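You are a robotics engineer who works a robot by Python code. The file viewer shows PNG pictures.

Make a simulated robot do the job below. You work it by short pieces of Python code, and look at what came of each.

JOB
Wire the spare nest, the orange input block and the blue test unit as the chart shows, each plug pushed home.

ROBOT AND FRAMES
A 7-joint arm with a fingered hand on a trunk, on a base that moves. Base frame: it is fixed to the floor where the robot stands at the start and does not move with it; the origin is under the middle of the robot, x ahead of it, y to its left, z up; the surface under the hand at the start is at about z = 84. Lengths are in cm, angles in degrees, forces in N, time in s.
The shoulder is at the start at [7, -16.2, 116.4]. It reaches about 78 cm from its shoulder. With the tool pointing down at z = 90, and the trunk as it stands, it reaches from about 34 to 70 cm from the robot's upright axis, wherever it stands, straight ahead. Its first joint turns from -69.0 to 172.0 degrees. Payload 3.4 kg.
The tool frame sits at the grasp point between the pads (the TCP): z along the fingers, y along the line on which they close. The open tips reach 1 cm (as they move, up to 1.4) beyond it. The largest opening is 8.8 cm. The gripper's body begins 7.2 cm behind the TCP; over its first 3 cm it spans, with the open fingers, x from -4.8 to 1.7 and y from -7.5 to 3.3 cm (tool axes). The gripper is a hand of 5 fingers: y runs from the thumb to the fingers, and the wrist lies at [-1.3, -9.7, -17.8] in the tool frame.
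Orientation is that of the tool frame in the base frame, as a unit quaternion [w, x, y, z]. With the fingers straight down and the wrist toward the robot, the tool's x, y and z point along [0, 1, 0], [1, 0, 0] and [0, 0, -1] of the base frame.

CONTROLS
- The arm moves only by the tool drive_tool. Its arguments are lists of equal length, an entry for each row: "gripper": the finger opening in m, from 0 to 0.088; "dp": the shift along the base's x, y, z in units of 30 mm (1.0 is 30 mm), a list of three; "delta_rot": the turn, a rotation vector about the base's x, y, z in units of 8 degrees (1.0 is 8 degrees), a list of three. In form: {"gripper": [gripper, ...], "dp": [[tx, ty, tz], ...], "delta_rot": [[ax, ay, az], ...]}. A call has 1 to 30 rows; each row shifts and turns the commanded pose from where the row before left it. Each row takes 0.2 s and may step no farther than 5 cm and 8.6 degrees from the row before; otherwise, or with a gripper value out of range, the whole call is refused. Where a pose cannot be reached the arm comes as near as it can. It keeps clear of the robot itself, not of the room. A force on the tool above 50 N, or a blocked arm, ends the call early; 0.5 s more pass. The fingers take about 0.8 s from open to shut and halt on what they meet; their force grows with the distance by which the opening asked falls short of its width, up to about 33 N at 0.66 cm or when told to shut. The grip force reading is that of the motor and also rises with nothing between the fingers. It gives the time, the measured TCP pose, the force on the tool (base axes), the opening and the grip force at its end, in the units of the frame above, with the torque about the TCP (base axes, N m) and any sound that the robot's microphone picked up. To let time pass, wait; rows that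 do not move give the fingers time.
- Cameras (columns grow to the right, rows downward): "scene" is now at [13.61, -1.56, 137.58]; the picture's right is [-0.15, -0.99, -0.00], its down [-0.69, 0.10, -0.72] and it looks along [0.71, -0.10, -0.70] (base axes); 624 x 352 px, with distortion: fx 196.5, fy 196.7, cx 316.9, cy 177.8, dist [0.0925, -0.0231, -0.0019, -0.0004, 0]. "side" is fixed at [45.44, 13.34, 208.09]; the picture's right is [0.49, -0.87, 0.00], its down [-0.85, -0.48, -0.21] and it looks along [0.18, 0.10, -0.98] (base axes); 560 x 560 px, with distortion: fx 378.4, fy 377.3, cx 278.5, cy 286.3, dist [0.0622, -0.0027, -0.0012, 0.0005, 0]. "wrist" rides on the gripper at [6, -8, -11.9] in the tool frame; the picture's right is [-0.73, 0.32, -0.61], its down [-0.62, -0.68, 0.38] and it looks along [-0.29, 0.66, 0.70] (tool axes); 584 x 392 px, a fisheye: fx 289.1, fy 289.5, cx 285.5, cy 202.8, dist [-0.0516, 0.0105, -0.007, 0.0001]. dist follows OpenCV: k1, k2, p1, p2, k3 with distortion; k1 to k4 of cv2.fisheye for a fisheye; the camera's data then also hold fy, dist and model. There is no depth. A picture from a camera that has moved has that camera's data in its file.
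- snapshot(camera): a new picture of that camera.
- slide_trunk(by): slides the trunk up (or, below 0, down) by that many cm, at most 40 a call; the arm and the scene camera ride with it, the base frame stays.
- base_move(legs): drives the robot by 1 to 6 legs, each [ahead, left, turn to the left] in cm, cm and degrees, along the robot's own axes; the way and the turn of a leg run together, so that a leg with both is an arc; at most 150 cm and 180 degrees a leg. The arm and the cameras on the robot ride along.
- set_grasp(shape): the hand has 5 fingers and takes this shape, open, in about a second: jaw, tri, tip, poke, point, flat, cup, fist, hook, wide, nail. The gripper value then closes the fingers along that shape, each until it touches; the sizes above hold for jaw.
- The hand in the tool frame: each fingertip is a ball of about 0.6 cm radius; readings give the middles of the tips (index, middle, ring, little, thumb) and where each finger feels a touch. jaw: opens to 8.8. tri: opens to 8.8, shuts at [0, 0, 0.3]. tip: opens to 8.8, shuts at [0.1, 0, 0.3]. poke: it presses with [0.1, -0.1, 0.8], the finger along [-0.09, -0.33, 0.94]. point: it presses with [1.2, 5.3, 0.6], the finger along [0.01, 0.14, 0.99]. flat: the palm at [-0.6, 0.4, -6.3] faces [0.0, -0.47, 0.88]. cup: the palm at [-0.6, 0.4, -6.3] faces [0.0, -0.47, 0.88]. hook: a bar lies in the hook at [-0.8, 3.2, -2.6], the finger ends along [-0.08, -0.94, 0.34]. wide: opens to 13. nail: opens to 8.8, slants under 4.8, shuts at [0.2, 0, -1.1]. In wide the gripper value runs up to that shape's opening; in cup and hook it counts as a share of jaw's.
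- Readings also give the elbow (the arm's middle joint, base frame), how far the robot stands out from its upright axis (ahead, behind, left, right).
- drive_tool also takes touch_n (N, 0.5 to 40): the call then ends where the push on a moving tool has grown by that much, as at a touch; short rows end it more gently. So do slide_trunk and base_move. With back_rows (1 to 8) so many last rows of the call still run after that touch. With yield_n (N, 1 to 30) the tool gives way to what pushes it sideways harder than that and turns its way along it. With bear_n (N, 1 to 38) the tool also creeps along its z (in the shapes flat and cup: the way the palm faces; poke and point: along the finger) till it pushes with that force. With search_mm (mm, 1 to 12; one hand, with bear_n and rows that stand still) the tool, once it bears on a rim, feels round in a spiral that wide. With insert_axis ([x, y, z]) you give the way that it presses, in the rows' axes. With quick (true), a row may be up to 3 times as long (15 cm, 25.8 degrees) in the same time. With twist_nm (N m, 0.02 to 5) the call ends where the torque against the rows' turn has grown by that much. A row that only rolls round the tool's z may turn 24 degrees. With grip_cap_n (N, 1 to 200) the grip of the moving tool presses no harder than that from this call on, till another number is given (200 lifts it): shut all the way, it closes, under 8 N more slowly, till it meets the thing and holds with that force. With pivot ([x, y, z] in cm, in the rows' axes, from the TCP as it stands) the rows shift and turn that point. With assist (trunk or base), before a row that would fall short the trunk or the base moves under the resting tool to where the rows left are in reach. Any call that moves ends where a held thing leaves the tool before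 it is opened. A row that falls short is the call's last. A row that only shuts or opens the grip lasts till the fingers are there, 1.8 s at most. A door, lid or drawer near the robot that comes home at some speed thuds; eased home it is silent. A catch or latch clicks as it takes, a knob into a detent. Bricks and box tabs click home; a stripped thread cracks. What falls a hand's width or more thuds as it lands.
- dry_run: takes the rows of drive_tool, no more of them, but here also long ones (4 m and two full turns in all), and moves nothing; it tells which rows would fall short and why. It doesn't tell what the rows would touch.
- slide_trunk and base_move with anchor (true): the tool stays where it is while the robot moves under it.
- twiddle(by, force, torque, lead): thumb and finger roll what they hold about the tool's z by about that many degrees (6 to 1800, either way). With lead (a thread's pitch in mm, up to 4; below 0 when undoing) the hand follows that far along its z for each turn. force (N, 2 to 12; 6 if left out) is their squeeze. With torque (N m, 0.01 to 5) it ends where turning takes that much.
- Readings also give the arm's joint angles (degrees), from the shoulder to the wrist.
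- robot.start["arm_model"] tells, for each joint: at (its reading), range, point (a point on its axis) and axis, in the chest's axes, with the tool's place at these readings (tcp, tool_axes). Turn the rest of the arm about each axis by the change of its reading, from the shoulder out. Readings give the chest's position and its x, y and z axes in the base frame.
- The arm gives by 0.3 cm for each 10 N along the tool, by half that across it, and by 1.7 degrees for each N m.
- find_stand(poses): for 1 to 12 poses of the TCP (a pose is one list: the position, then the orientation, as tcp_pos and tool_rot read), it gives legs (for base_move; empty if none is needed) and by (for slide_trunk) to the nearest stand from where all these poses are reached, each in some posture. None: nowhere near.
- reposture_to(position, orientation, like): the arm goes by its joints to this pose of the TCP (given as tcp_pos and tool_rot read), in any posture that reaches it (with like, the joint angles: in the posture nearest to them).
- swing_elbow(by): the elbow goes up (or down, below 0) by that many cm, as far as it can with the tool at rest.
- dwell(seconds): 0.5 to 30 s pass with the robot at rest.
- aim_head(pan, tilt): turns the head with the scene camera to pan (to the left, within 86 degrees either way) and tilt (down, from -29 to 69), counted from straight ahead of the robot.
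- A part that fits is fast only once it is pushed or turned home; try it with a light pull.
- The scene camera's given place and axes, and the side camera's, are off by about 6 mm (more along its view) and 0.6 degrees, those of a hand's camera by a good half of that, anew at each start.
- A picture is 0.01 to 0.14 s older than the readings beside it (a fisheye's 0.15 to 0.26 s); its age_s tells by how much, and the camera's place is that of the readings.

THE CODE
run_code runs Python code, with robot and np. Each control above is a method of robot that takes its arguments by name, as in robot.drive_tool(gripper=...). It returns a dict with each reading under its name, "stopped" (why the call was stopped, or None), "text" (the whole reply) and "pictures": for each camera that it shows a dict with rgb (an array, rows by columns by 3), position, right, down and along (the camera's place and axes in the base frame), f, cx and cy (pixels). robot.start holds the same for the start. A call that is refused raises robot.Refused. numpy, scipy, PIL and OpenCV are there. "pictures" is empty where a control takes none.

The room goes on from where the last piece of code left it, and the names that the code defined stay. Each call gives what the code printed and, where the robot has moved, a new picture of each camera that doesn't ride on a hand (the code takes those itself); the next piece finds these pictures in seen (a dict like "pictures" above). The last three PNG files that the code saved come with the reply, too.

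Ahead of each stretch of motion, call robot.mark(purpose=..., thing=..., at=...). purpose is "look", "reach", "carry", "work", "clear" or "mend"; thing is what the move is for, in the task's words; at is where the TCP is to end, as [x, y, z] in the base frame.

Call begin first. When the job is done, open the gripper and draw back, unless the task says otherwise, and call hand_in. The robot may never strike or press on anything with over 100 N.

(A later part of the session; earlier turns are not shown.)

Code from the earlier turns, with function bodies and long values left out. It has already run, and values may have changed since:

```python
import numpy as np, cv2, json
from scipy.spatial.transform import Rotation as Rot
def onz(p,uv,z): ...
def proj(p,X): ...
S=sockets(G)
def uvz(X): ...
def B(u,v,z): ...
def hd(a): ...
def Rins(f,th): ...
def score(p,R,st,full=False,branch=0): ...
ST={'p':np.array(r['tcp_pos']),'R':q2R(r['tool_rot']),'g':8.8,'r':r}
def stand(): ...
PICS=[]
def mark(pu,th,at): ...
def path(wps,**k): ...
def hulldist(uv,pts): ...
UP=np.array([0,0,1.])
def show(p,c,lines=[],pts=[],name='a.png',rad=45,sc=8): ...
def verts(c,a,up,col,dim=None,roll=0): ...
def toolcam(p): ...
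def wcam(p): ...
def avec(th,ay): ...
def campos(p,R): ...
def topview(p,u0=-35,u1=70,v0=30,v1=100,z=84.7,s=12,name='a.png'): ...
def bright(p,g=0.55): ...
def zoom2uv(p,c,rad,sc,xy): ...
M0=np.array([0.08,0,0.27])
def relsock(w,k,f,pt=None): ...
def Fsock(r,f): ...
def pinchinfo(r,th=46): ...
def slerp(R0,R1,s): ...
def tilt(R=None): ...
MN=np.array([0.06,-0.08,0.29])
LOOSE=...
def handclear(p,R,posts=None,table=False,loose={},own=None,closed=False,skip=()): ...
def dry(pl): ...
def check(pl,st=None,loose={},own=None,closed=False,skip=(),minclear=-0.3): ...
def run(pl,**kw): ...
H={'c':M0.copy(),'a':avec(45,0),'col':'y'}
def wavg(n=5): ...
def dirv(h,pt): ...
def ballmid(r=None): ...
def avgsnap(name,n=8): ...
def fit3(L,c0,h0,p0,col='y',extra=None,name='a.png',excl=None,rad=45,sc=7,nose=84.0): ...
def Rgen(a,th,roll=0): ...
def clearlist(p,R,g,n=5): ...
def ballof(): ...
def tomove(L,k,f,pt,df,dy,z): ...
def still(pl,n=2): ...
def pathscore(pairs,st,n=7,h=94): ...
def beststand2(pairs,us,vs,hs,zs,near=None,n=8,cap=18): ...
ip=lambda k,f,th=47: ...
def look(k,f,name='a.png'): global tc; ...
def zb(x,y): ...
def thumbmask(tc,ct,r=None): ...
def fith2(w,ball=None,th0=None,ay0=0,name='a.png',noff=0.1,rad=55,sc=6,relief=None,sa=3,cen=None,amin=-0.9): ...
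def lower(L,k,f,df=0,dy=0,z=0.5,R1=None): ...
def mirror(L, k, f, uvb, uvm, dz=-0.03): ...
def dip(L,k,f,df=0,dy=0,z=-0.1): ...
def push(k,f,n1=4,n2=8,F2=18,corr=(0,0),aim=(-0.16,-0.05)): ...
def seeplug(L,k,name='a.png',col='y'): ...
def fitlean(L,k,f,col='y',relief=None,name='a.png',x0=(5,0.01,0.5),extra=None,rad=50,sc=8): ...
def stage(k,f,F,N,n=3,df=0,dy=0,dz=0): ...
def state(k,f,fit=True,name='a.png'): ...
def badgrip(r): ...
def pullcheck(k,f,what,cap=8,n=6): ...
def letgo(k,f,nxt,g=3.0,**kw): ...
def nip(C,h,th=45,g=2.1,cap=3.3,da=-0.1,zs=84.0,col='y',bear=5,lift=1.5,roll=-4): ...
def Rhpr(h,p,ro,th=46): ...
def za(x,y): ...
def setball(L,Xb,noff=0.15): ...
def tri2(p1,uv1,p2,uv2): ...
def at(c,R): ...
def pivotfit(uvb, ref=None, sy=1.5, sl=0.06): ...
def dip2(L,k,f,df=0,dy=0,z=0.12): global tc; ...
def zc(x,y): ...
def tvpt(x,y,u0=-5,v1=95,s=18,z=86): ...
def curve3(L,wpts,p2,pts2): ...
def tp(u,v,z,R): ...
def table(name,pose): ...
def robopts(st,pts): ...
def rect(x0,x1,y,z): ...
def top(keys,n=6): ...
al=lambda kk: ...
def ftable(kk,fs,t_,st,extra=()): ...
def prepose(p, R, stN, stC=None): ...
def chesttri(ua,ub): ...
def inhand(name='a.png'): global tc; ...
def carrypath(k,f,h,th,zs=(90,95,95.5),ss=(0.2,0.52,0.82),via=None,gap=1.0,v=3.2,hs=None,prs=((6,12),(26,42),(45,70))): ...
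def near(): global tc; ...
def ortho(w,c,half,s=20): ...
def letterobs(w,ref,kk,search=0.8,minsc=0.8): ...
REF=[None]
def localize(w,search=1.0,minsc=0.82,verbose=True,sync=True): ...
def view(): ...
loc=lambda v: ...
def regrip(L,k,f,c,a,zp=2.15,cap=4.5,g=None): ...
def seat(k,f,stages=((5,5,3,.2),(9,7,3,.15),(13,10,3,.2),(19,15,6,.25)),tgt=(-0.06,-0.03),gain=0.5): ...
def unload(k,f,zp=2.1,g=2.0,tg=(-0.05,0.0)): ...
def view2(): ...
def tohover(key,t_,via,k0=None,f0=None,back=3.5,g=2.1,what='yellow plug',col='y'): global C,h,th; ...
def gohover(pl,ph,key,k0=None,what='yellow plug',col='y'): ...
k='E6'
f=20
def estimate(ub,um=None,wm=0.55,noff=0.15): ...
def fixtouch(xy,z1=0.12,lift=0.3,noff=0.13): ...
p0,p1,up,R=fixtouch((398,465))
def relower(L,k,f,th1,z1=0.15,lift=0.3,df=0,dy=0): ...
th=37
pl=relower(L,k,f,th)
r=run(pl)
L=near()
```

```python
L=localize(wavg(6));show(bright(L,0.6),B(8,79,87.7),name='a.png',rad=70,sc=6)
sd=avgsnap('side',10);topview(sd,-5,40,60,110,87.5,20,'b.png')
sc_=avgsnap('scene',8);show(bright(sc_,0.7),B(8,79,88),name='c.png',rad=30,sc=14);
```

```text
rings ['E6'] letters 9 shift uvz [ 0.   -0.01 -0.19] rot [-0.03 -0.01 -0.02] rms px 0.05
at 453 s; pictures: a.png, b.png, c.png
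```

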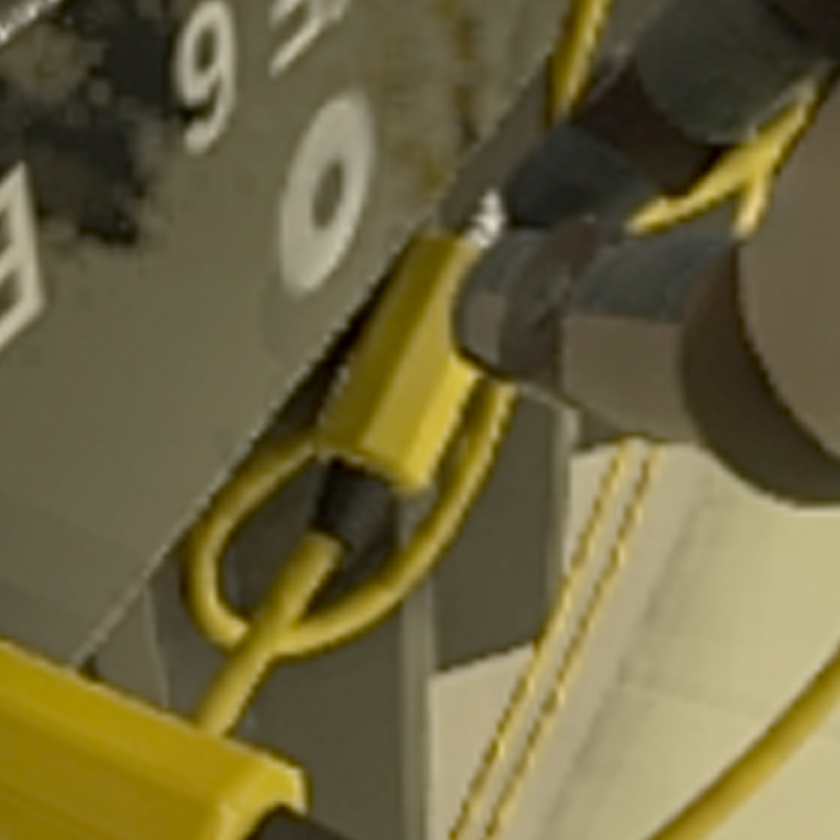

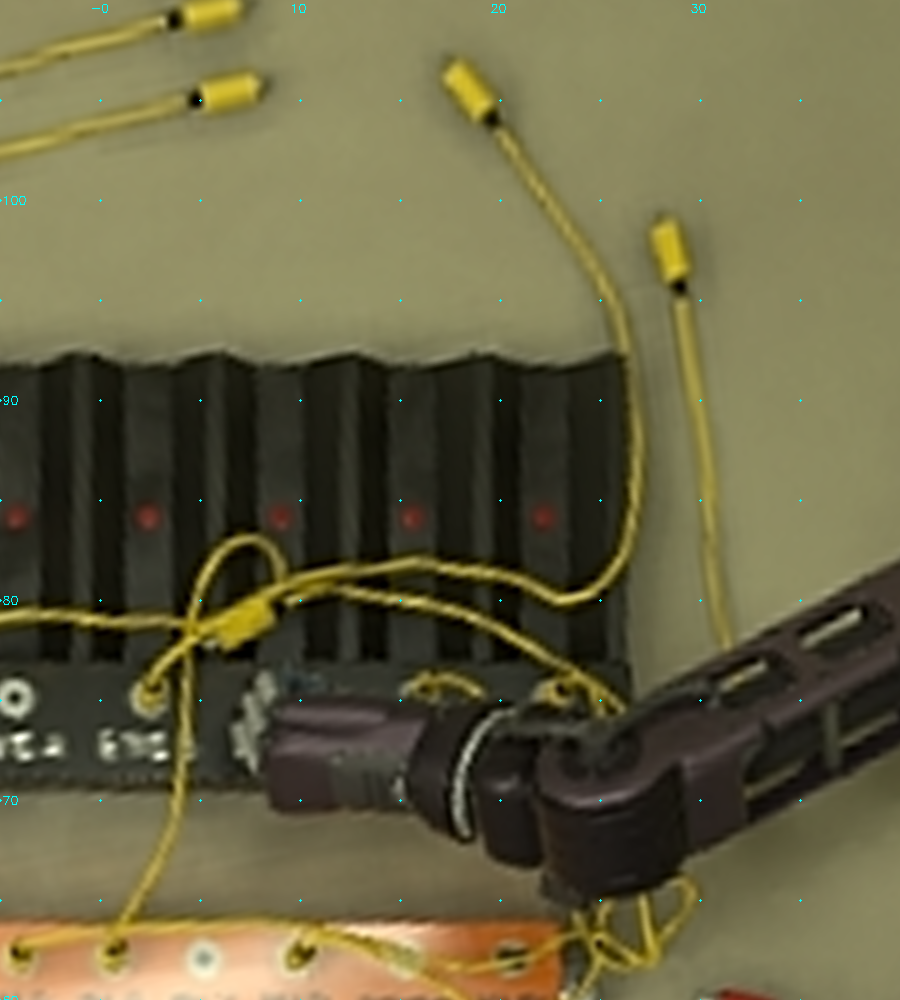

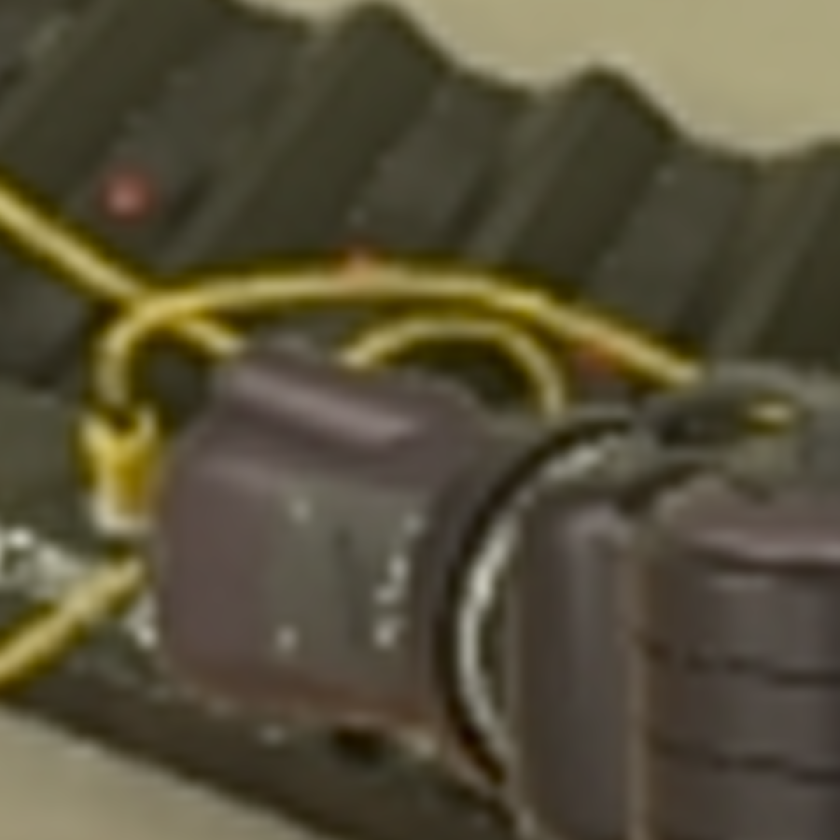

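```python
zl=lambda x,y:zoom2uv(L,B(8,79,87.7),70,6,(x,y))
tv=lambda x,y:tvpt(x,y,-5,110,20,87.5)
Cw=onz(sd,tv(245,623),87.3)[0]
def fit2v(L,c0,h0,p0,sdp,ball=None,relief=None,name='a.png',col='y',excl=None):
    def extra(c,a):
        o=list((proj(sd,c)[0]-sdp)/0.35)
        if ball is not None: o+=list((proj(L,c+a*2.02)[0]-ball)/0.5)
        if relief is not None: o+=list((proj(L,c-a*2.3)[0]-relief)/0.5)
        return o
    return fit3(L,c0,h0,p0,col=col,nose=None,extra=extra,excl=excl or (lambda ct:thumbmask(toolcam(L),ct)),rad=45,sc=8,name=name)
Cg=tri2(L,zl(398,360),sd,tv(245,623));print(uvz(Cg))
C1,a1,x=fit2v(L,Cg,125,5,tv(245,623),ball=zl(478,210),relief=zl(328,535))
print('F arch',[uvz(tri2(sc_,zoom2uv(sc_,B(8,79,88),30,14,a),sd,tv(*b))) for a,b in (((150,310),(180,650)),((300,280),(260,600)),((480,295),(340,570)))])
st=stand()
for t_ in (46,60,75,88):
    R=Rgen(a1,t_);p=C1-R@M0;print(t_,round(score(p,R,st),1),clearlist(p,R,2.1,4),campos(p,R))
```

```text
[ 7.24 78.94 87.  ]
centre [ 7.11 78.98 87.19] head 130.0 pitch 6.4 W 1.28 cost 35.2
F arch [array([ 3.69, 75.76, 93.68]), array([ 7.06, 77.33, 94.9 ]), array([10.66, 78.66, 94.78])]
46 23.2 [(-0.07, 'ttip', 2), (0.14, 'ttip', 3), (0.15, 'itip', 3), (0.19, 'lpip', 3)] [ 17.35  76.17 100.3 ]
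60 23.4 [(-0.06, 'ttip', 2), (0.15, 'itip', 3), (0.16, 'ttip', 3), (0.89, 'tip', 2)] [ 14.79  74.01 101.38]
75 23.4 [(-0.06, 'ttip', 2), (0.15, 'itip', 3), (0.18, 'ttip', 3), (1.03, 'tip', 2)] [ 11.91  71.59 101.59]
88 22.4 [(-0.06, 'ttip', 2), (0.16, 'itip', 3), (0.2, 'ttip', 3), (1.1, 'tip', 2)] [  9.45  69.53 100.98]
at 453 s; pictures: a.png
```

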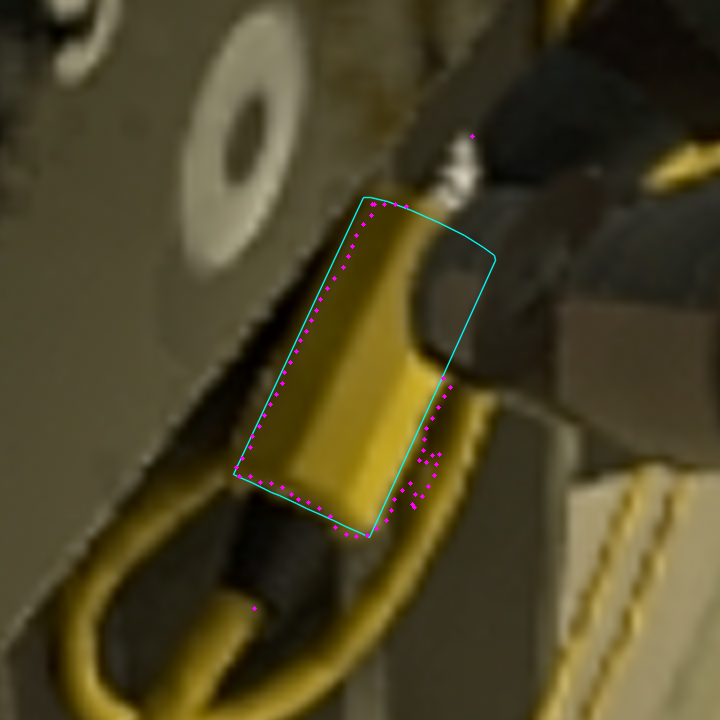

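```python
th=46;C=(C1+Cg)/2;h=129;Rh=Rgen(dirv(h,4),th);ph=C-Rh@M0-Rh@np.array([0,0.3,2.6]);R0=ST['R']
pl=still(path([(B(9.6,75.6,91.2),slerp(R0,Rh,0.3),2.0),(B(9.8,78.3,90.6),slerp(R0,Rh,0.75),2.0),(ph,Rh,2.0)],blend=1.2,w=6))
mark('mend','yellow plug that slipped onto the nest',ph);check(pl);print([round(float(score(p,R,stand()))) for p,R,_ in pl]);run(pl)
L=localize(wavg(4));show(bright(L,0.6),C,name='a.png',rad=90,sc=5)
sc_=avgsnap('scene',6);show(bright(sc_,0.7),B(10,80,90),name='c.png',rad=45,sc=9);
```

```text
n 24 min score 18.7 clear (1.3, 'ttip/2') at row 19
[19, 20, 21, 23, 23, 23, 23, 23, 24, 24, 24, 24, 24, 24, 24, 24, 24, 23, 23, 23, 23, 23, 23, 23]
t 457.8 uvz [ 9.   80.06 89.21] err [-0.06  0.05  0.26] [-0.08 -0.1  -0.  ] F [-0.5, 0.4, 0.6] open 2.03 0.0 q [ 45.  42. -55. 100.  65. -39.  54.] stop None
   | mean force: [-0.17, -0.17, 0.05]
   | joints allow a turn about the tool's z of: [130.0, -10.0]
rings ['E6', 'I2', 'I3', 'I4'] letters 0 shift uvz [-0.14  0.26 -0.04] rot [-0.03 -0.05  0.07] rms px 0.06
at 458 s; pictures: scene, side, a.png, c.png
```

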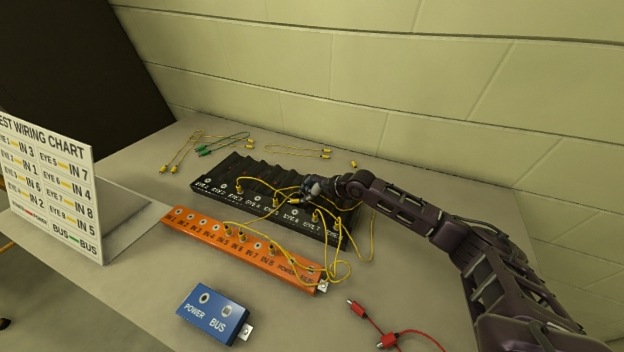

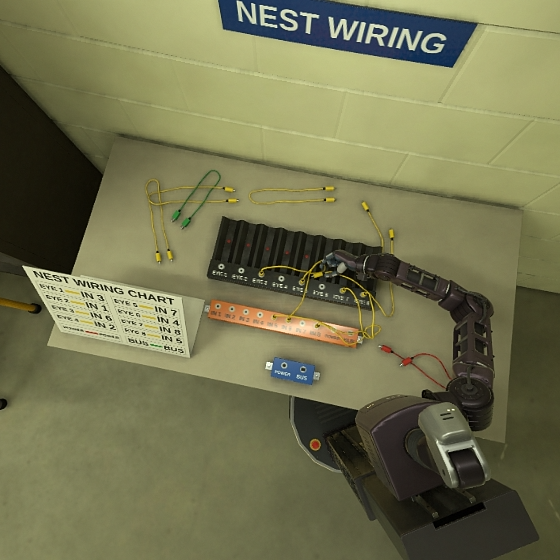

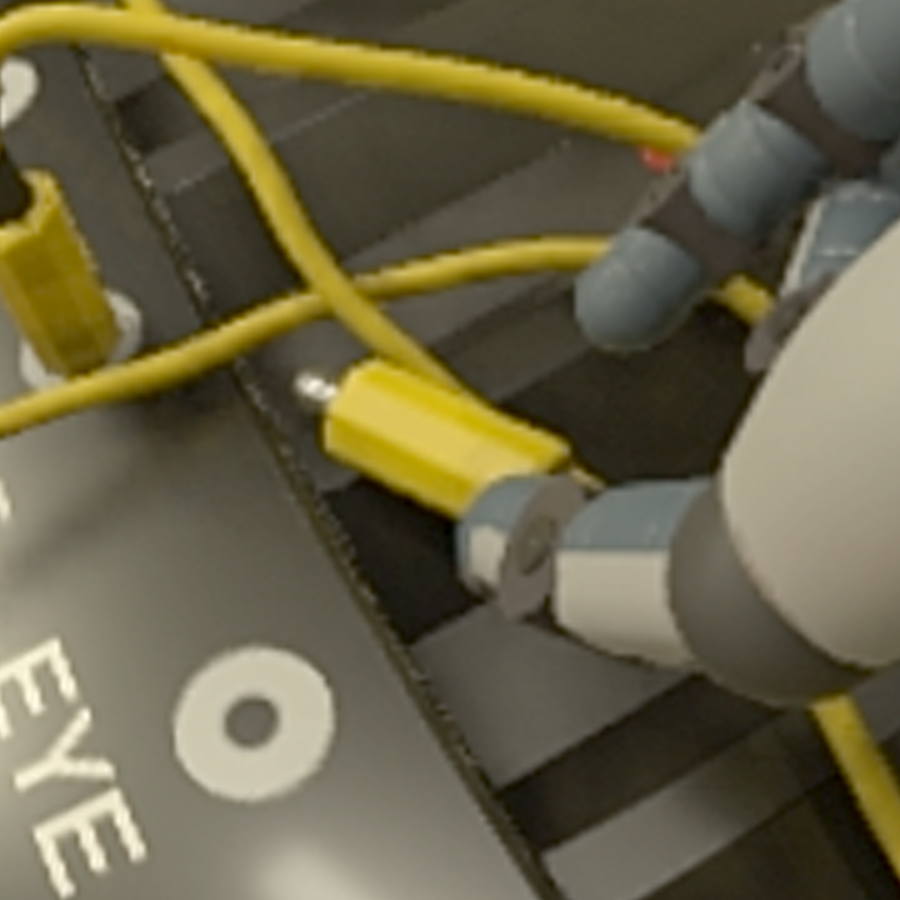

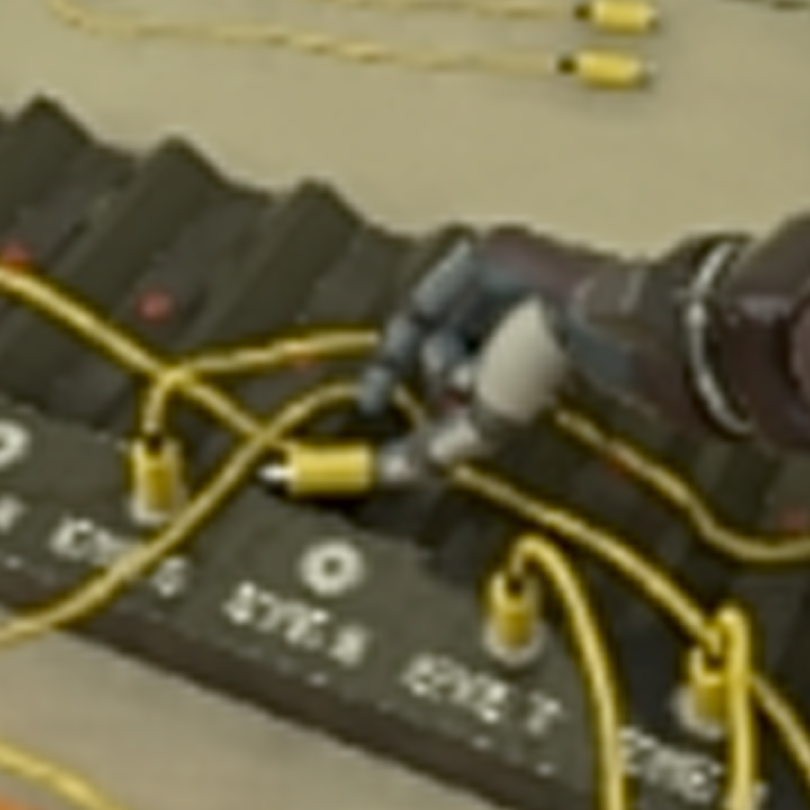

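```python
ii=[i for i,p in enumerate(PICS) if p['name']=='wrist'][-5];R_=REF[0];REF[0]=None
Lo=wcam(PICS[ii]);REF[0]=R_
sh=B(0,-0.01,-0.19);Lo['t']=Lo['t']+sh;Lo['position']=Lo['position']+sh
zo=lambda x,y:zoom2uv(Lo,B(8,79,87.7),70,6,(x,y));zn=lambda x,y:zoom2uv(L,C,90,5,(x,y))
ub,ub2,ur=zo(478,213),zn(312,388),zo(328,535);print('ball',uvz(tri2(Lo,ub,L,ub2)))
C1,a1,x=fit3(L,C,128,4,nose=None,extra=lambda c,a:list((proj(Lo,c+a*2.02)[0]-ub)/0.6)+list((proj(L,c+a*2.02)[0]-ub2)/0.6)+list((proj(Lo,c-a*2.3)[0]-ur)/0.7)+list((proj(Lo,c-a*1.35)[0]-zo(368,458))/0.6),excl=lambda ct:thumbmask(toolcam(L),ct)&(np.linalg.norm(ct-zn(440,365),axis=1)>9),rad=45,sc=8)
V=verts(C1,a1,UP,'y');show(bright(Lo,0.7),C1,[hulldist(proj(Lo,V),np.zeros((1,2)))[1]],[proj(Lo,[C1+a1*2.02,C1-a1*2.3])],'b.png',rad=45,sc=8);
```

```text
ball [ 5.36 77.86 87.25]
centre [ 7.1  78.86 87.15] head 119.4 pitch 3.3 W 1.35 cost 18.4
at 458 s; pictures: a.png, b.png
```

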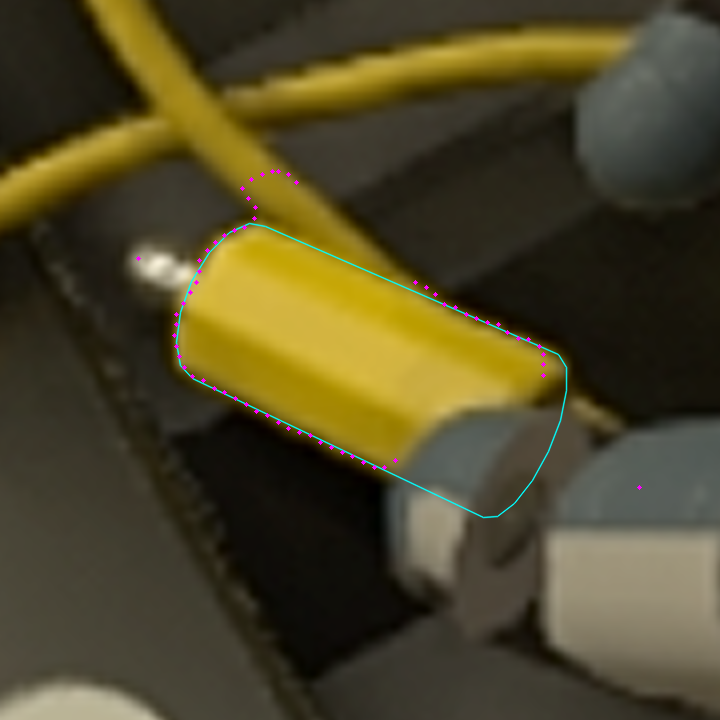

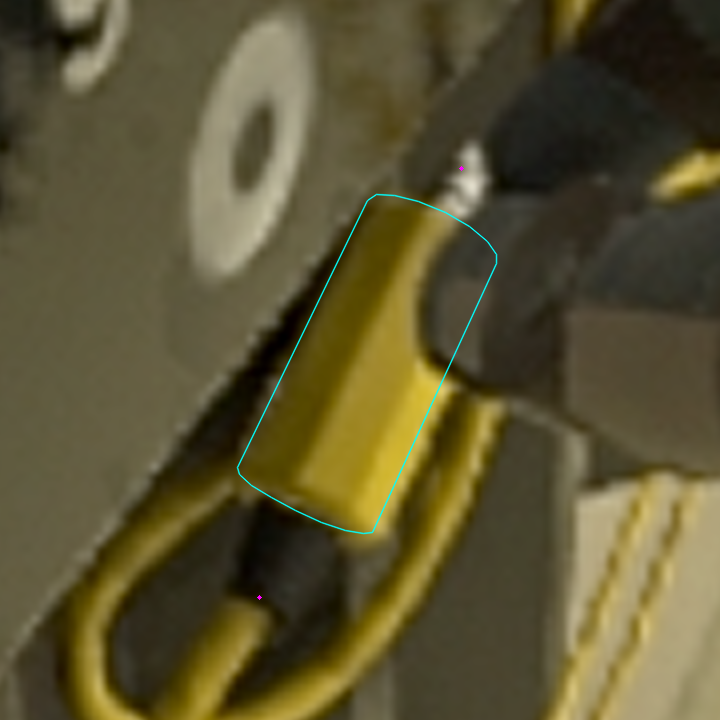

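```python
h=121;Rg=Rgen(dirv(h,3),46);g=1.9
P=C1-a1*0.25+hd(h-90)*0.15-UP*0.03;pg=P-Rg@(MN+[0,0,0.03])
pl=still(path([(pg+[0,0,1.1]-hd(h)*0.3,Rg,g),(pg,Rg,g)],v=1.0,w=5,blend=0.3));mark('mend','yellow plug that slipped onto the nest',pg);assert dry(pl);r=run(pl,touch_n=3)
L=localize(wavg(3));tc=toolcam(L);ft=[L['t']+L['Rt']@np.array(r['fingertips'][i]) for i in (0,4)];print([uvz(q) for q in ft])
d=(ft[0]+ft[1])/2-C1;print('pinch rel plug: along %.2f side %.2f up %.2f'%(d@a1,d@hd(h-90),d[2]))
V=verts(C1,a1,UP,'y');show(bright(L,0.7),C1,[hulldist(proj(L,V),np.zeros((1,2)))[1]],[],'a.png',rad=55,sc=8);
```

```text
t 459.6 uvz [ 7.7  79.42 87.74] err [ 0.18 -0.22  0.46] [0.11 0.5  0.26] F [-0.8, 1.0, 1.6] open 1.99 0.1 q [ 40.  38. -52. 104.  46. -43.  71.] stop stopped in row 4: the force on the tool changed by as much as was asked; the commanded pose now lies on the row's line, as far along as the tool got
   | joints allow a turn about the tool's z of: [140.0, -20.0]
   | stopped in row 4: the force on the tool changed by as much as was asked; the commanded pose now lies on the row's line, as far along as the tool got
rings ['E6', 'I1', 'I2', 'I3', 'I4'] letters 0 shift uvz [-0.17  0.19 -0.05] rot [-0.06 -0.07  0.11] rms px 0.05
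[array([ 6.59, 80.75, 87.46]), array([ 8.21, 77.99, 87.51])]
pinch rel plug: along -0.49 side 0.29 up 0.33
at 460 s; pictures: scene, side, a.png
```

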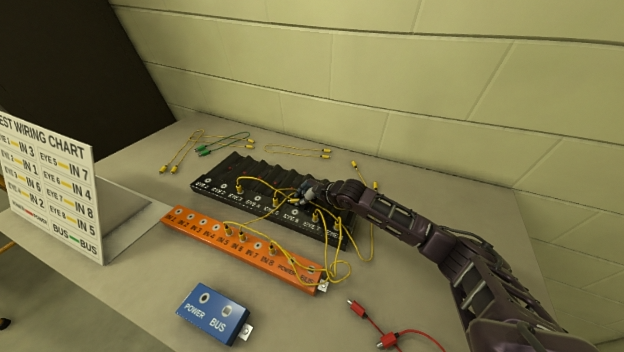

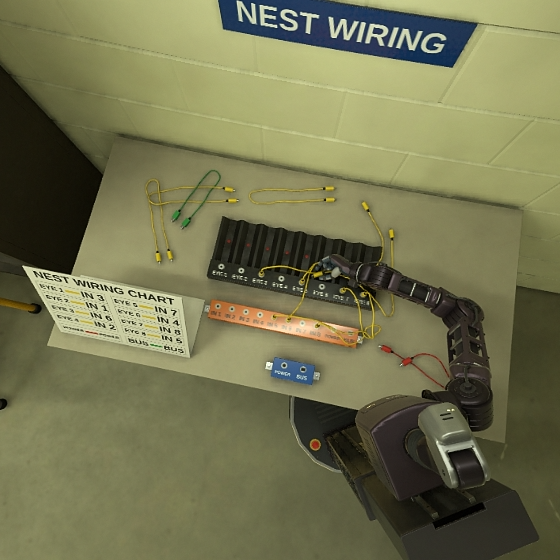

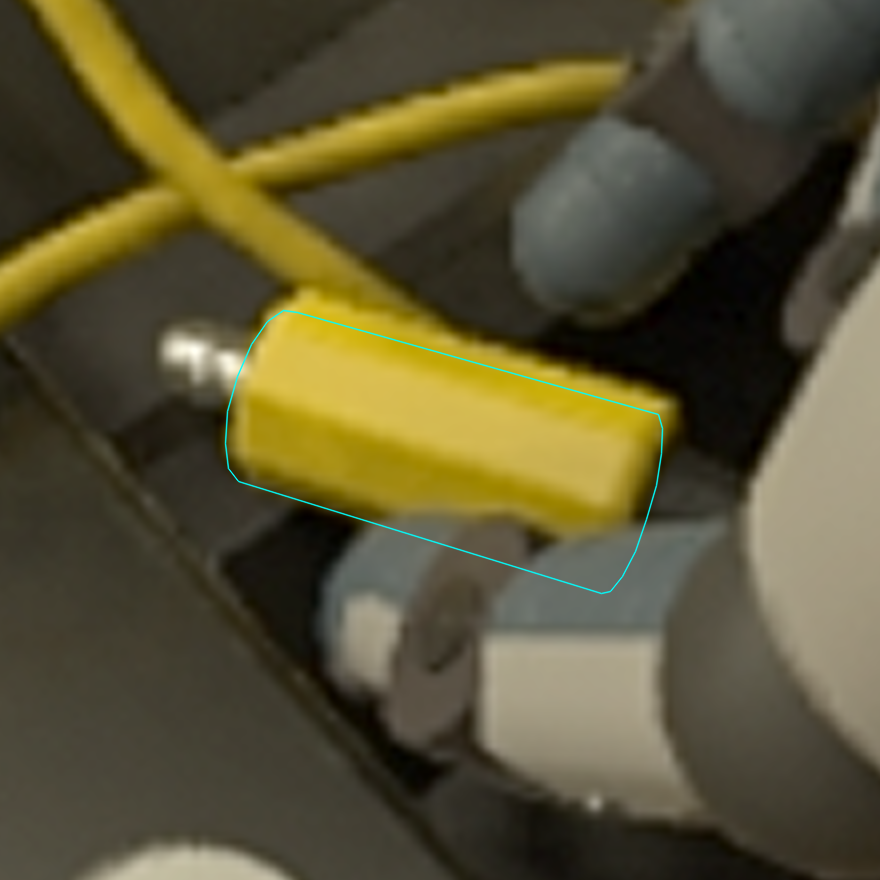

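```python
L=localize(wavg(5));tc=toolcam(L);sc_=avgsnap('scene',8);show(bright(sc_,0.7),B(12,80,90),name='c.png',rad=45,sc=9)
o=robot.snapshot(camera='side');print(o['text'][:700])
C2,a2,x=fit3(L,C1,120,3,nose=None,extra=lambda c,a:[(c[2]-C1[2])/0.1,(a[2]-a1[2])/0.05],excl=lambda ct:thumbmask(tc,ct),rad=45,sc=8)
print(clearlist(L['t'],L['Rt'],1.9,8));print(r['torque'],r['wrist_force'])
```

```text
rings ['E6', 'I1', 'I2', 'I3', 'I4'] letters 0 shift uvz [-0.17  0.19 -0.05] rot [-0.06 -0.07  0.11] rms px 0.05
taken
centre [ 7.06 78.97 87.18] head 119.2 pitch 4.5 W 1.36 cost 16.4
[(0.39, 'ttip', 2), (0.5, 'itip', 3), (0.51, 'ttip', 3), (0.86, 'lpip', 3), (1.15, 'tip', 2), (1.16, 'ldip', 3), (1.32, 'rpip', 3), (1.33, 'rdip', 3)]
[0.0, -0.07, 0.03] [-0.8, 1.0, 1.6]
at 460 s; pictures: c.png, a.png
```

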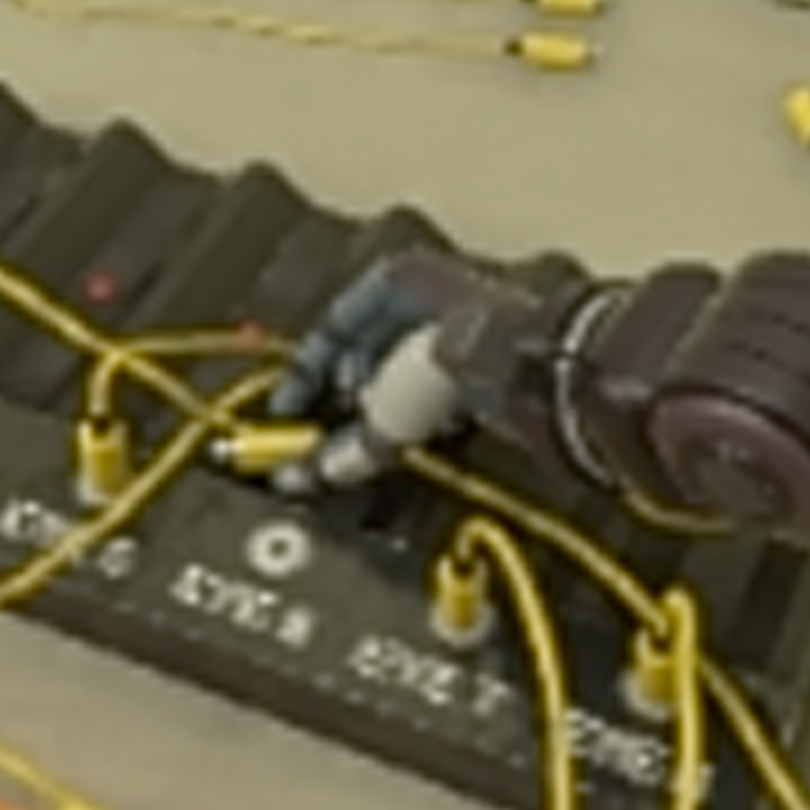

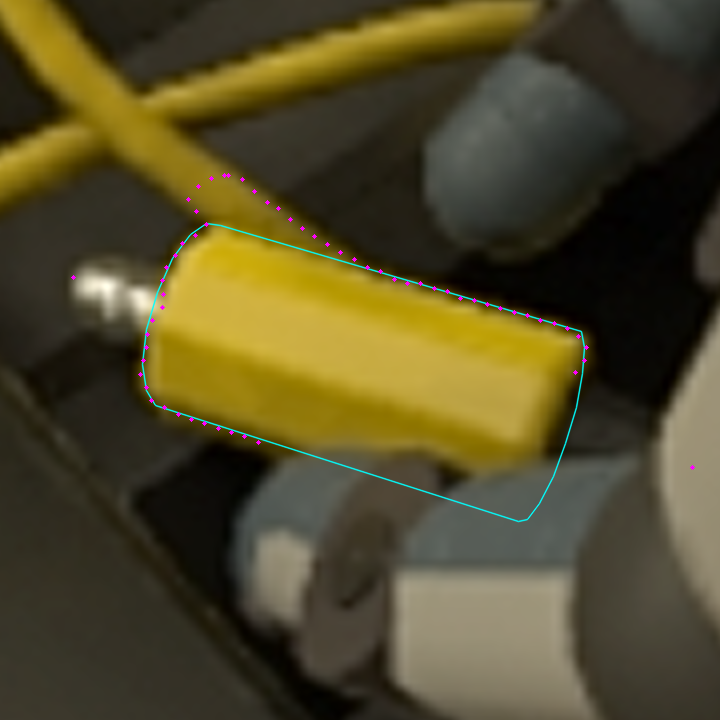

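```python
h=120;th=52;Rg=Rgen(dirv(h,4),th)
P=C2-a2*0.25+hd(h-90)*0.08-UP*0.06;pg=P-Rg@(MN+[0,0,0.03])
r=run([((ST['p']+pg)/2+UP*0.05,slerp(ST['R'],Rg,0.7),g),(pg,Rg,g),(pg,Rg,g),(pg,Rg,g)])
L=localize(wavg(3));tc=toolcam(L);ft=[L['t']+L['Rt']@np.array(r['fingertips'][i]) for i in (0,4)]
C3,a3,x=fit3(L,C2,120,3,nose=None,extra=lambda c,a:[(c[2]-C2[2])/0.1,(a[2]-a2[2])/0.05],excl=lambda ct:thumbmask(tc,ct),rad=45,sc=8)
d=(ft[0]+ft[1])/2-C3;print('pinch rel plug: along %.2f side %.2f up %.2f'%(d@a3,d@hd(h-90),d@np.cross(hd(h-90),a3)))
```

```text
t 461.0 uvz [ 7.65 79.31 87.53] err [ 0.02 -0.23  0.24] [ 0.32 -0.19 -0.03] F [1.6, -2.5, 4.2] open 1.86 0.1 q [ 41.  36. -53. 106.  40. -49.  73.] stop None
   | mean force: [1.04, -1.89, 3.82]
   | touch: [[-0.02, 1.55, 0.94], -, -, -, -]
   | joints allow a turn about the tool's z of: [140.0, -30.0]
rings ['E1', 'E4', 'E6', 'I1', 'I2', 'I3', 'I4'] letters 0 shift uvz [-0.14  0.18 -0.04] rot [-0.03 -0.    0.06] rms px 0.17
centre [ 7.11 78.96 87.25] head 118.1 pitch 5.0 W 1.38 cost 17.4
pinch rel plug: along -0.44 side 0.08 up 0.11
at 461 s; pictures: scene, side, a.png
```

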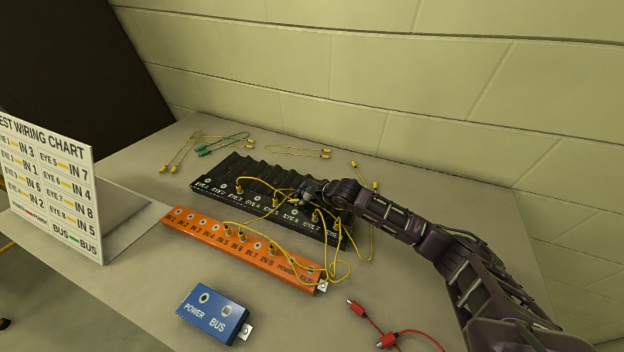

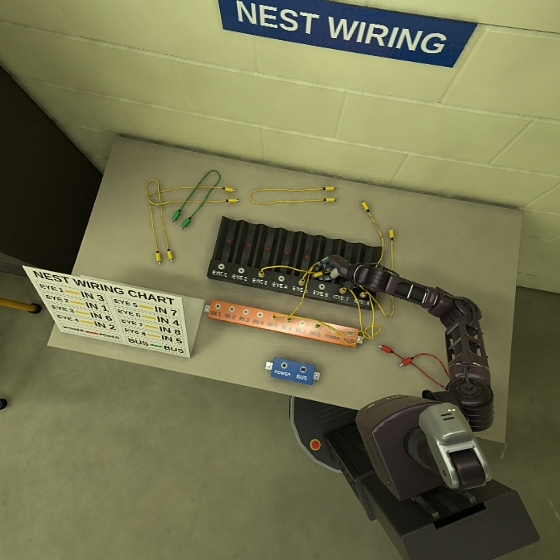

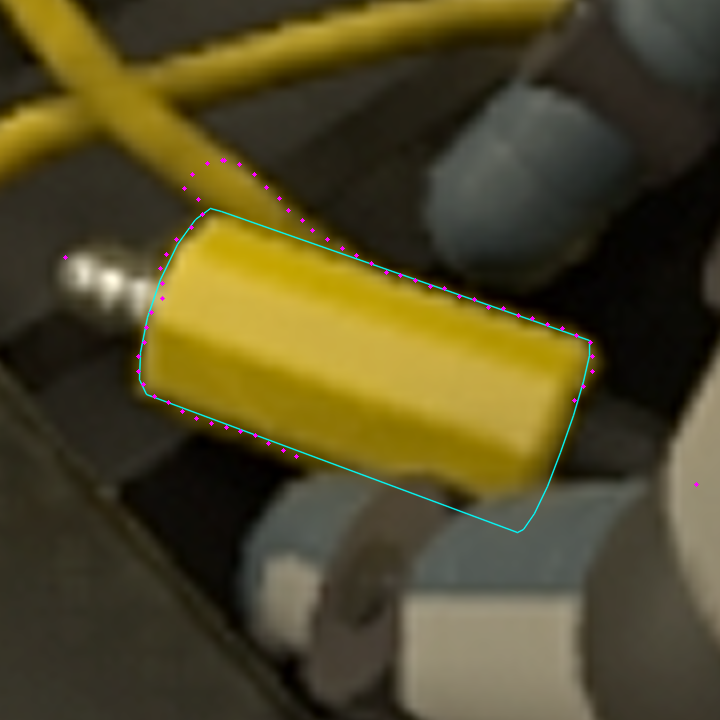

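```python
p=ST['p'].copy();R=ST['R'].copy()
r=run([(p,R,0)]*4,grip_cap_n=3.5);pinchinfo(r,th)
L=localize(wavg(2));ft=[L['t']+L['Rt']@np.array(r['fingertips'][i]) for i in (0,4)];d=(ft[0]+ft[1])/2-C3;print('pinch rel plug: along %.2f side %.2f up %.2f'%(d@a3,d@hd(h-90),d@np.cross(hd(h-90),a3)))
H.update(c=L['Rt'].T@(C3-L['t']),a=L['Rt'].T@a3,col='y');print(H)
p=ST['p'].copy();R=ST['R'].copy();r=run([(p+[0,0,1.5*s],R,0) for s in (0.2,0.55,1,1,1)]);pinchinfo(r,th);L=inhand()
```

```text
t 462.5 uvz [ 7.56 79.24 87.57] err [-0.28 -0.1   0.08] [-0.13  0.2   0.04] F [1.0, -0.6, 2.5] open 0.66 3.9 q [ 41.  36. -53. 106.  40. -49.  73.] stop None
   | mean force: [1.45, -1.6, 2.86]
   | touch: [[0.08, 0.61, 0.43], -, -, -, [0.04, -0.86, 0.16]]
   | joints allow a turn about the tool's z of: [140.0, -30.0]
   index centre f 0.10 y 0.82 a 0.18 contact-centre f 0.03 y -0.21 a -0.08
   thumb centre f 0.14 y -1.40 a -0.04 contact-centre f -0.21 y 0.54 a -0.06
rings ['E4', 'E6', 'I1', 'I2', 'I3', 'I4'] letters 0 shift uvz [-0.1   0.21 -0.09] rot [-0.04 -0.01  0.07] rms px 0.09
pinch rel plug: along -0.29 side -0.00 up -0.11
{'c': array([ 0.36, -0.28,  0.5 ]), 'a': array([0.8 , 0.04, 0.6 ]), 'col': 'y'}
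t 463.8 uvz [ 7.68 79.19 88.8 ] err [-0.25 -0.28 -0.08] [ 0.03  0.1  -0.04] F [0.1, 0.2, -0.3] open 0.82 3.3 q [ 42.  37. -52. 107.  41. -51.  74.] stop None
   | mean force: [0.27, -0.24, -0.2]
   | touch: [[0.1, 0.45, 0.23], -, -, -, [0.0, -0.74, 0.23]]
   | joints allow a turn about the tool's z of: [140.0, -30.0]
   index centre f 0.08 y 0.85 a 0.10 contact-centre f -0.13 y -0.40 a -0.11
   thumb centre f 0.02 y -1.24 a -0.07 contact-centre f -0.00 y 0.50 a -0.01
at 464 s; pictures: scene, side, a.png
```

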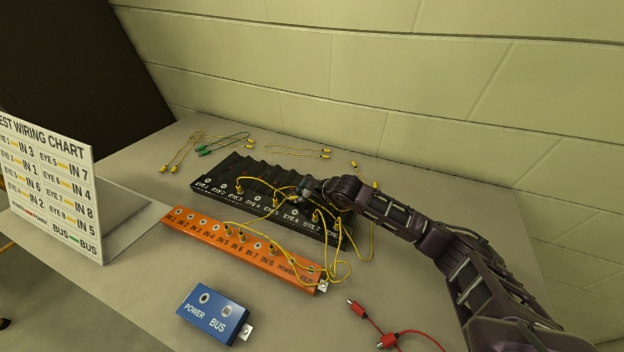

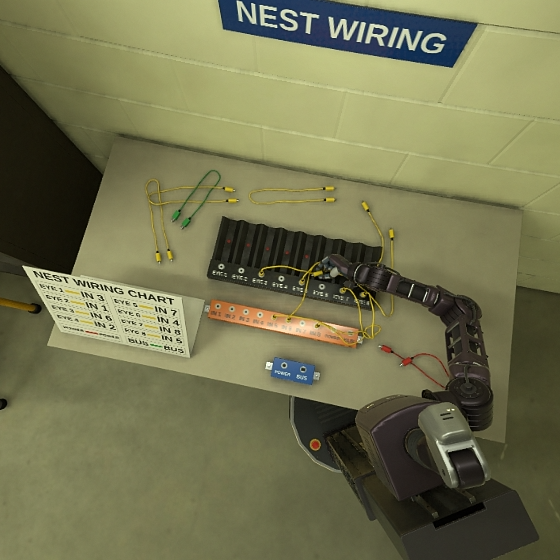

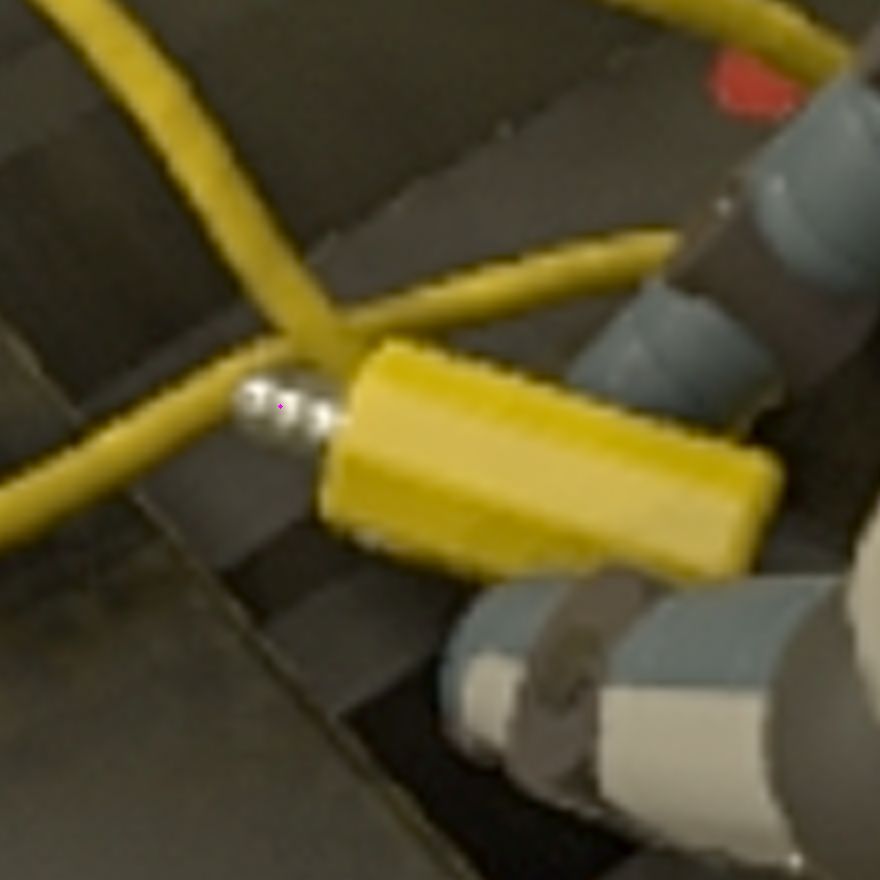

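```python
x=fith2(L,zb(270,404),53,2,sa=2.5,name=None,noff=-0.1);Href=(H['c'].copy(),H['a'].copy())
k='E6';f=20;th=52
pl=carrypath(k,f,h,th,zs=(90.6,92,92.8),via=[(8.4,78.4),(9.2,77),(9.3,75.9)],gap=1.1,prs=((8,20),(30,50),(50,74)));mark('carry','yellow plug to EYE6',pl[-1][0]);check(pl,closed=True,loose=LOOSE)
print([round(float(score(p,R,stand()))) for p,R,_ in pl])
r=run(pl)
def look(k,f,name='a.png',gain=None):
    global tc
    r=ST['r'];pinchinfo(r,th);L=localize(wavg(6));tc=toolcam(L);REF[0]=L
    show(bright(tc,0.5 if k[0]=='E' else 0.75),M0+avec(46,0)*1.2,[],[proj(L,S[k])],name,rad=55,sc=8);return L
L=look(k,f)
```

```text
in hand c [ 0.43 -0.21  0.46] theta 53.8 ay -1.0 W 1.36 cost 26.8 along 0.38
roll 80
n 23 min score 15.9 clear (1.2, 'ttip/2') at row 0
[23, 23, 23, 23, 23, 23, 23, 21, 19, 17, 17, 17, 17, 17, 17, 17, 17, 17, 17, 16, 16, 16, 16]
t 468.5 uvz [ 9.05 74.77 91.29] err [-0.28 -0.19  0.14] [ 0.28 -0.01  0.35] F [-0.7, 0.2, -0.2] open 0.83 3.1 q [ 68.  38. -92. 127.   9. -62.  10.] stop None
   | mean force: [0.06, 0.22, -0.6]
   | touch: [[0.16, 0.53, 0.39], -, -, -, [0.0, -0.77, 0.17]]
   | joints allow a turn about the tool's z of: [120.0, -160.0]
   index centre f 0.08 y 0.85 a 0.10 contact-centre f -0.04 y -0.32 a 0.03
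   thumb centre f 0.02 y -1.24 a -0.07 contact-centre f -0.05 y 0.47 a -0.05
rings ['E6'] letters 0 shift uvz [ 0.01 -0.06 -0.2 ] rot [-0.    0.01 -0.  ] rms px 0.03
at 469 s; pictures: scene, side, a.png
```

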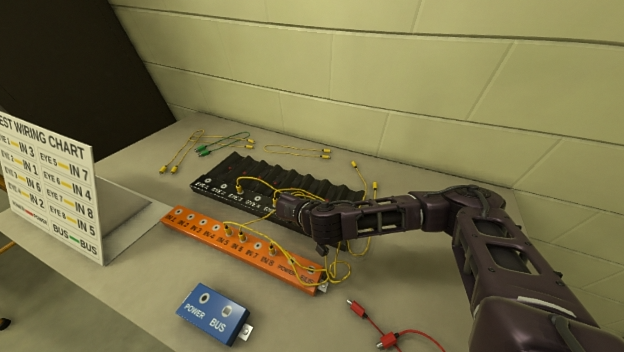

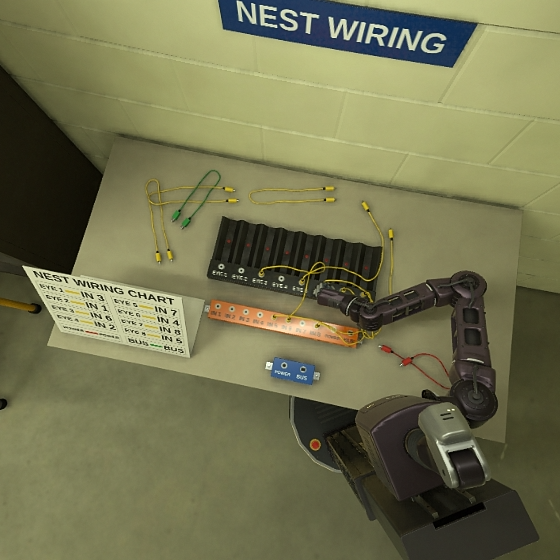

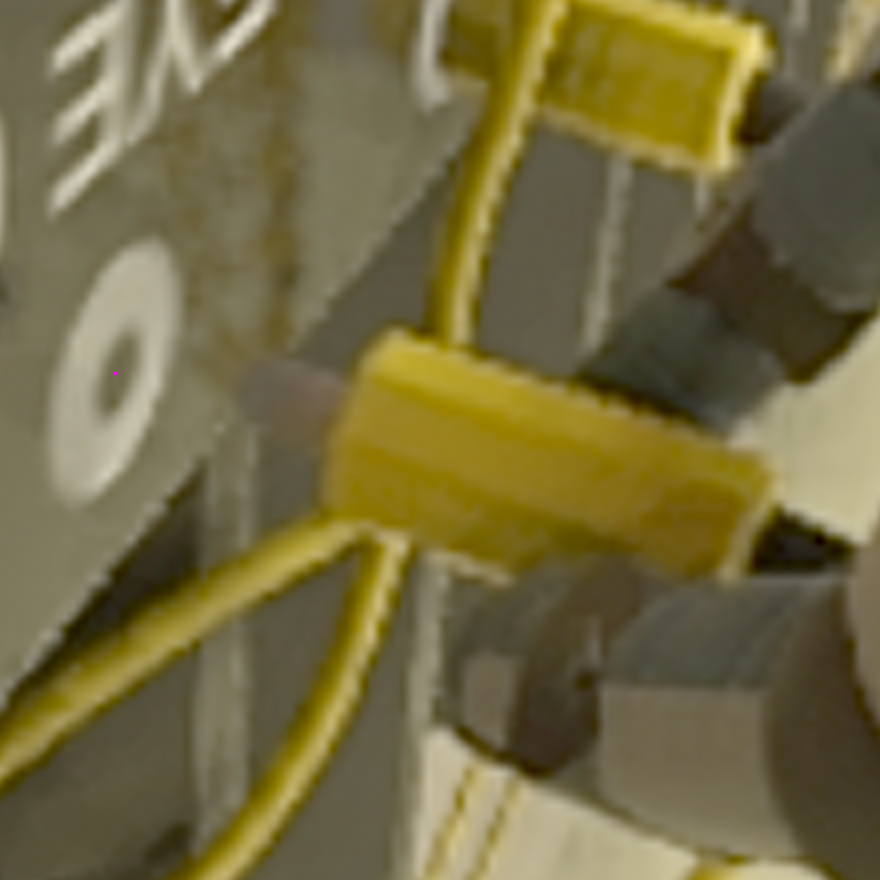

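```python
def mview(name='b.png'):
    q=dict(L);im=L['rgb'].astype(float);lo,hi=np.percentile(show(L,S[k],name=None,rad=34,sc=1),[1,85]);q['rgb']=np.clip((im-lo)/(hi-lo)*220,0,255).astype(np.uint8)
    b=L['t']+L['Rt']@ballof();m=b.copy();m[2]=2*(S[k][2]-0.03)-b[2];show(q,S[k],[],[proj(L,[b,m])],name,rad=34,sc=13)
def zm(x,y): return zoom2uv(L,S[k],34,13,(x,y))
pivotfit(zb(272,392),sy=6);print(relsock(L,k,f,ballof()));mview()
```

```text
pivot [ 2.1   0.16  0.   -0.    0.  ] theta 55.9 ay -0.7 cost 0.0
[-0.45 -0.    1.31]
at 469 s; pictures: b.png
```

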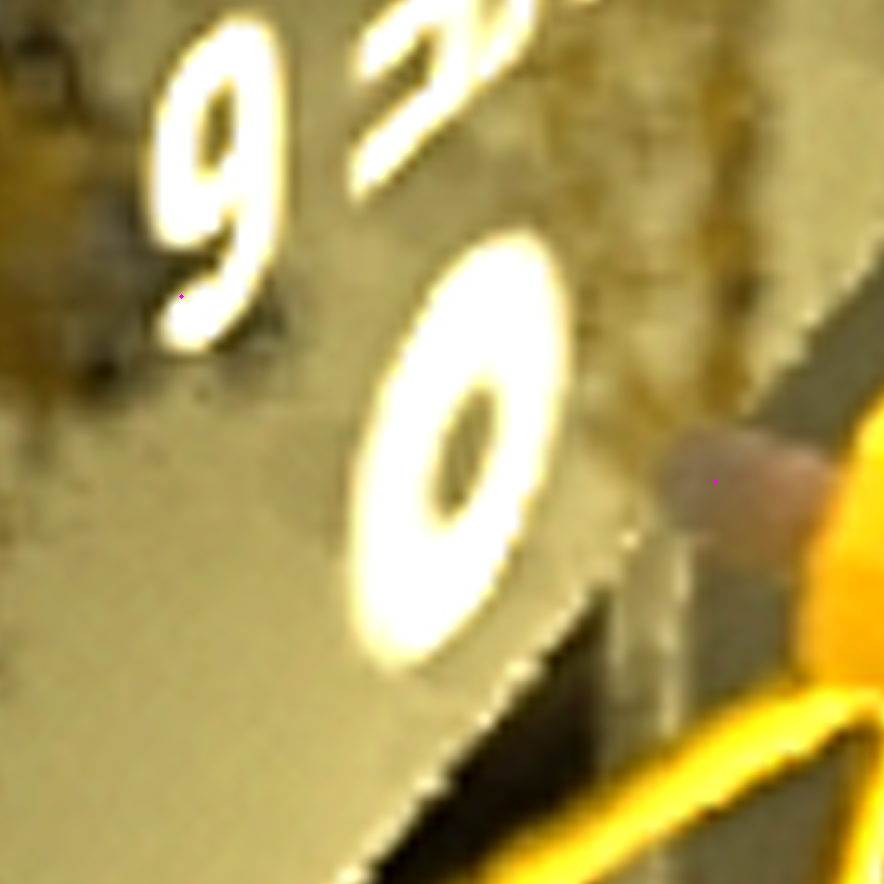

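```python
def usemirror(ub,um,wm=0.8,noff=0.0):
    d=relsock(L,k,f,ballof());m=mirror(L,k,f,ub,um);print('fit',d,'mirror',m);d=wm*m+(1-wm)*d;setball(L,S[k]+hd(f)*d[0]+hd(f+90)*d[1]+UP*d[2],noff)
usemirror(zm(716,483),zm(238,315),noff=0.1)
pl=lower(L,k,f,0,0,0.7,Rins(f,50));th=50;mark('work','yellow plug into EYE6',pl[-1][0]-[0,0,1.4]);r=run(pl);pinchinfo(r,th)
L=localize(wavg(8));tc=toolcam(L);print(relsock(L,k,f,ballof()),relsock(L,k,f,ballmid()));mview()
```

```text
fit [-0.45 -0.    1.31] mirror [-0.14  0.19  1.19]
theta 54.6 ay 2.6 along 0.47
t 469.6 uvz [ 9.25 75.21 90.76] err [ 0.16 -0.07  0.16] [-0.15  0.33 -0.36] F [0.0, -0.2, -0.2] open 0.83 3.1 q [ 68.  38. -92. 126.  12. -61.  10.] stop None
   | mean force: [0.19, -0.11, -0.34]
   | touch: [[0.03, 0.47, 0.33], -, -, -, [0.02, -0.93, 0.23]]
   | joints allow a turn about the tool's z of: [110.0, -170.0]
   index centre f 0.08 y 0.85 a 0.11 contact-centre f -0.00 y -0.38 a -0.11
   thumb centre f 0.02 y -1.24 a -0.07 contact-centre f -0.01 y 0.31 a 0.00
rings ['E6'] letters 9 shift uvz [-0.01 -0.09 -0.16] rot [-0.41 -0.05  0.07] rms px 0.05
[ 0.03 -0.12  0.69] [ 0.15 -0.22  3.17]
at 470 s; pictures: scene, side, b.png
```

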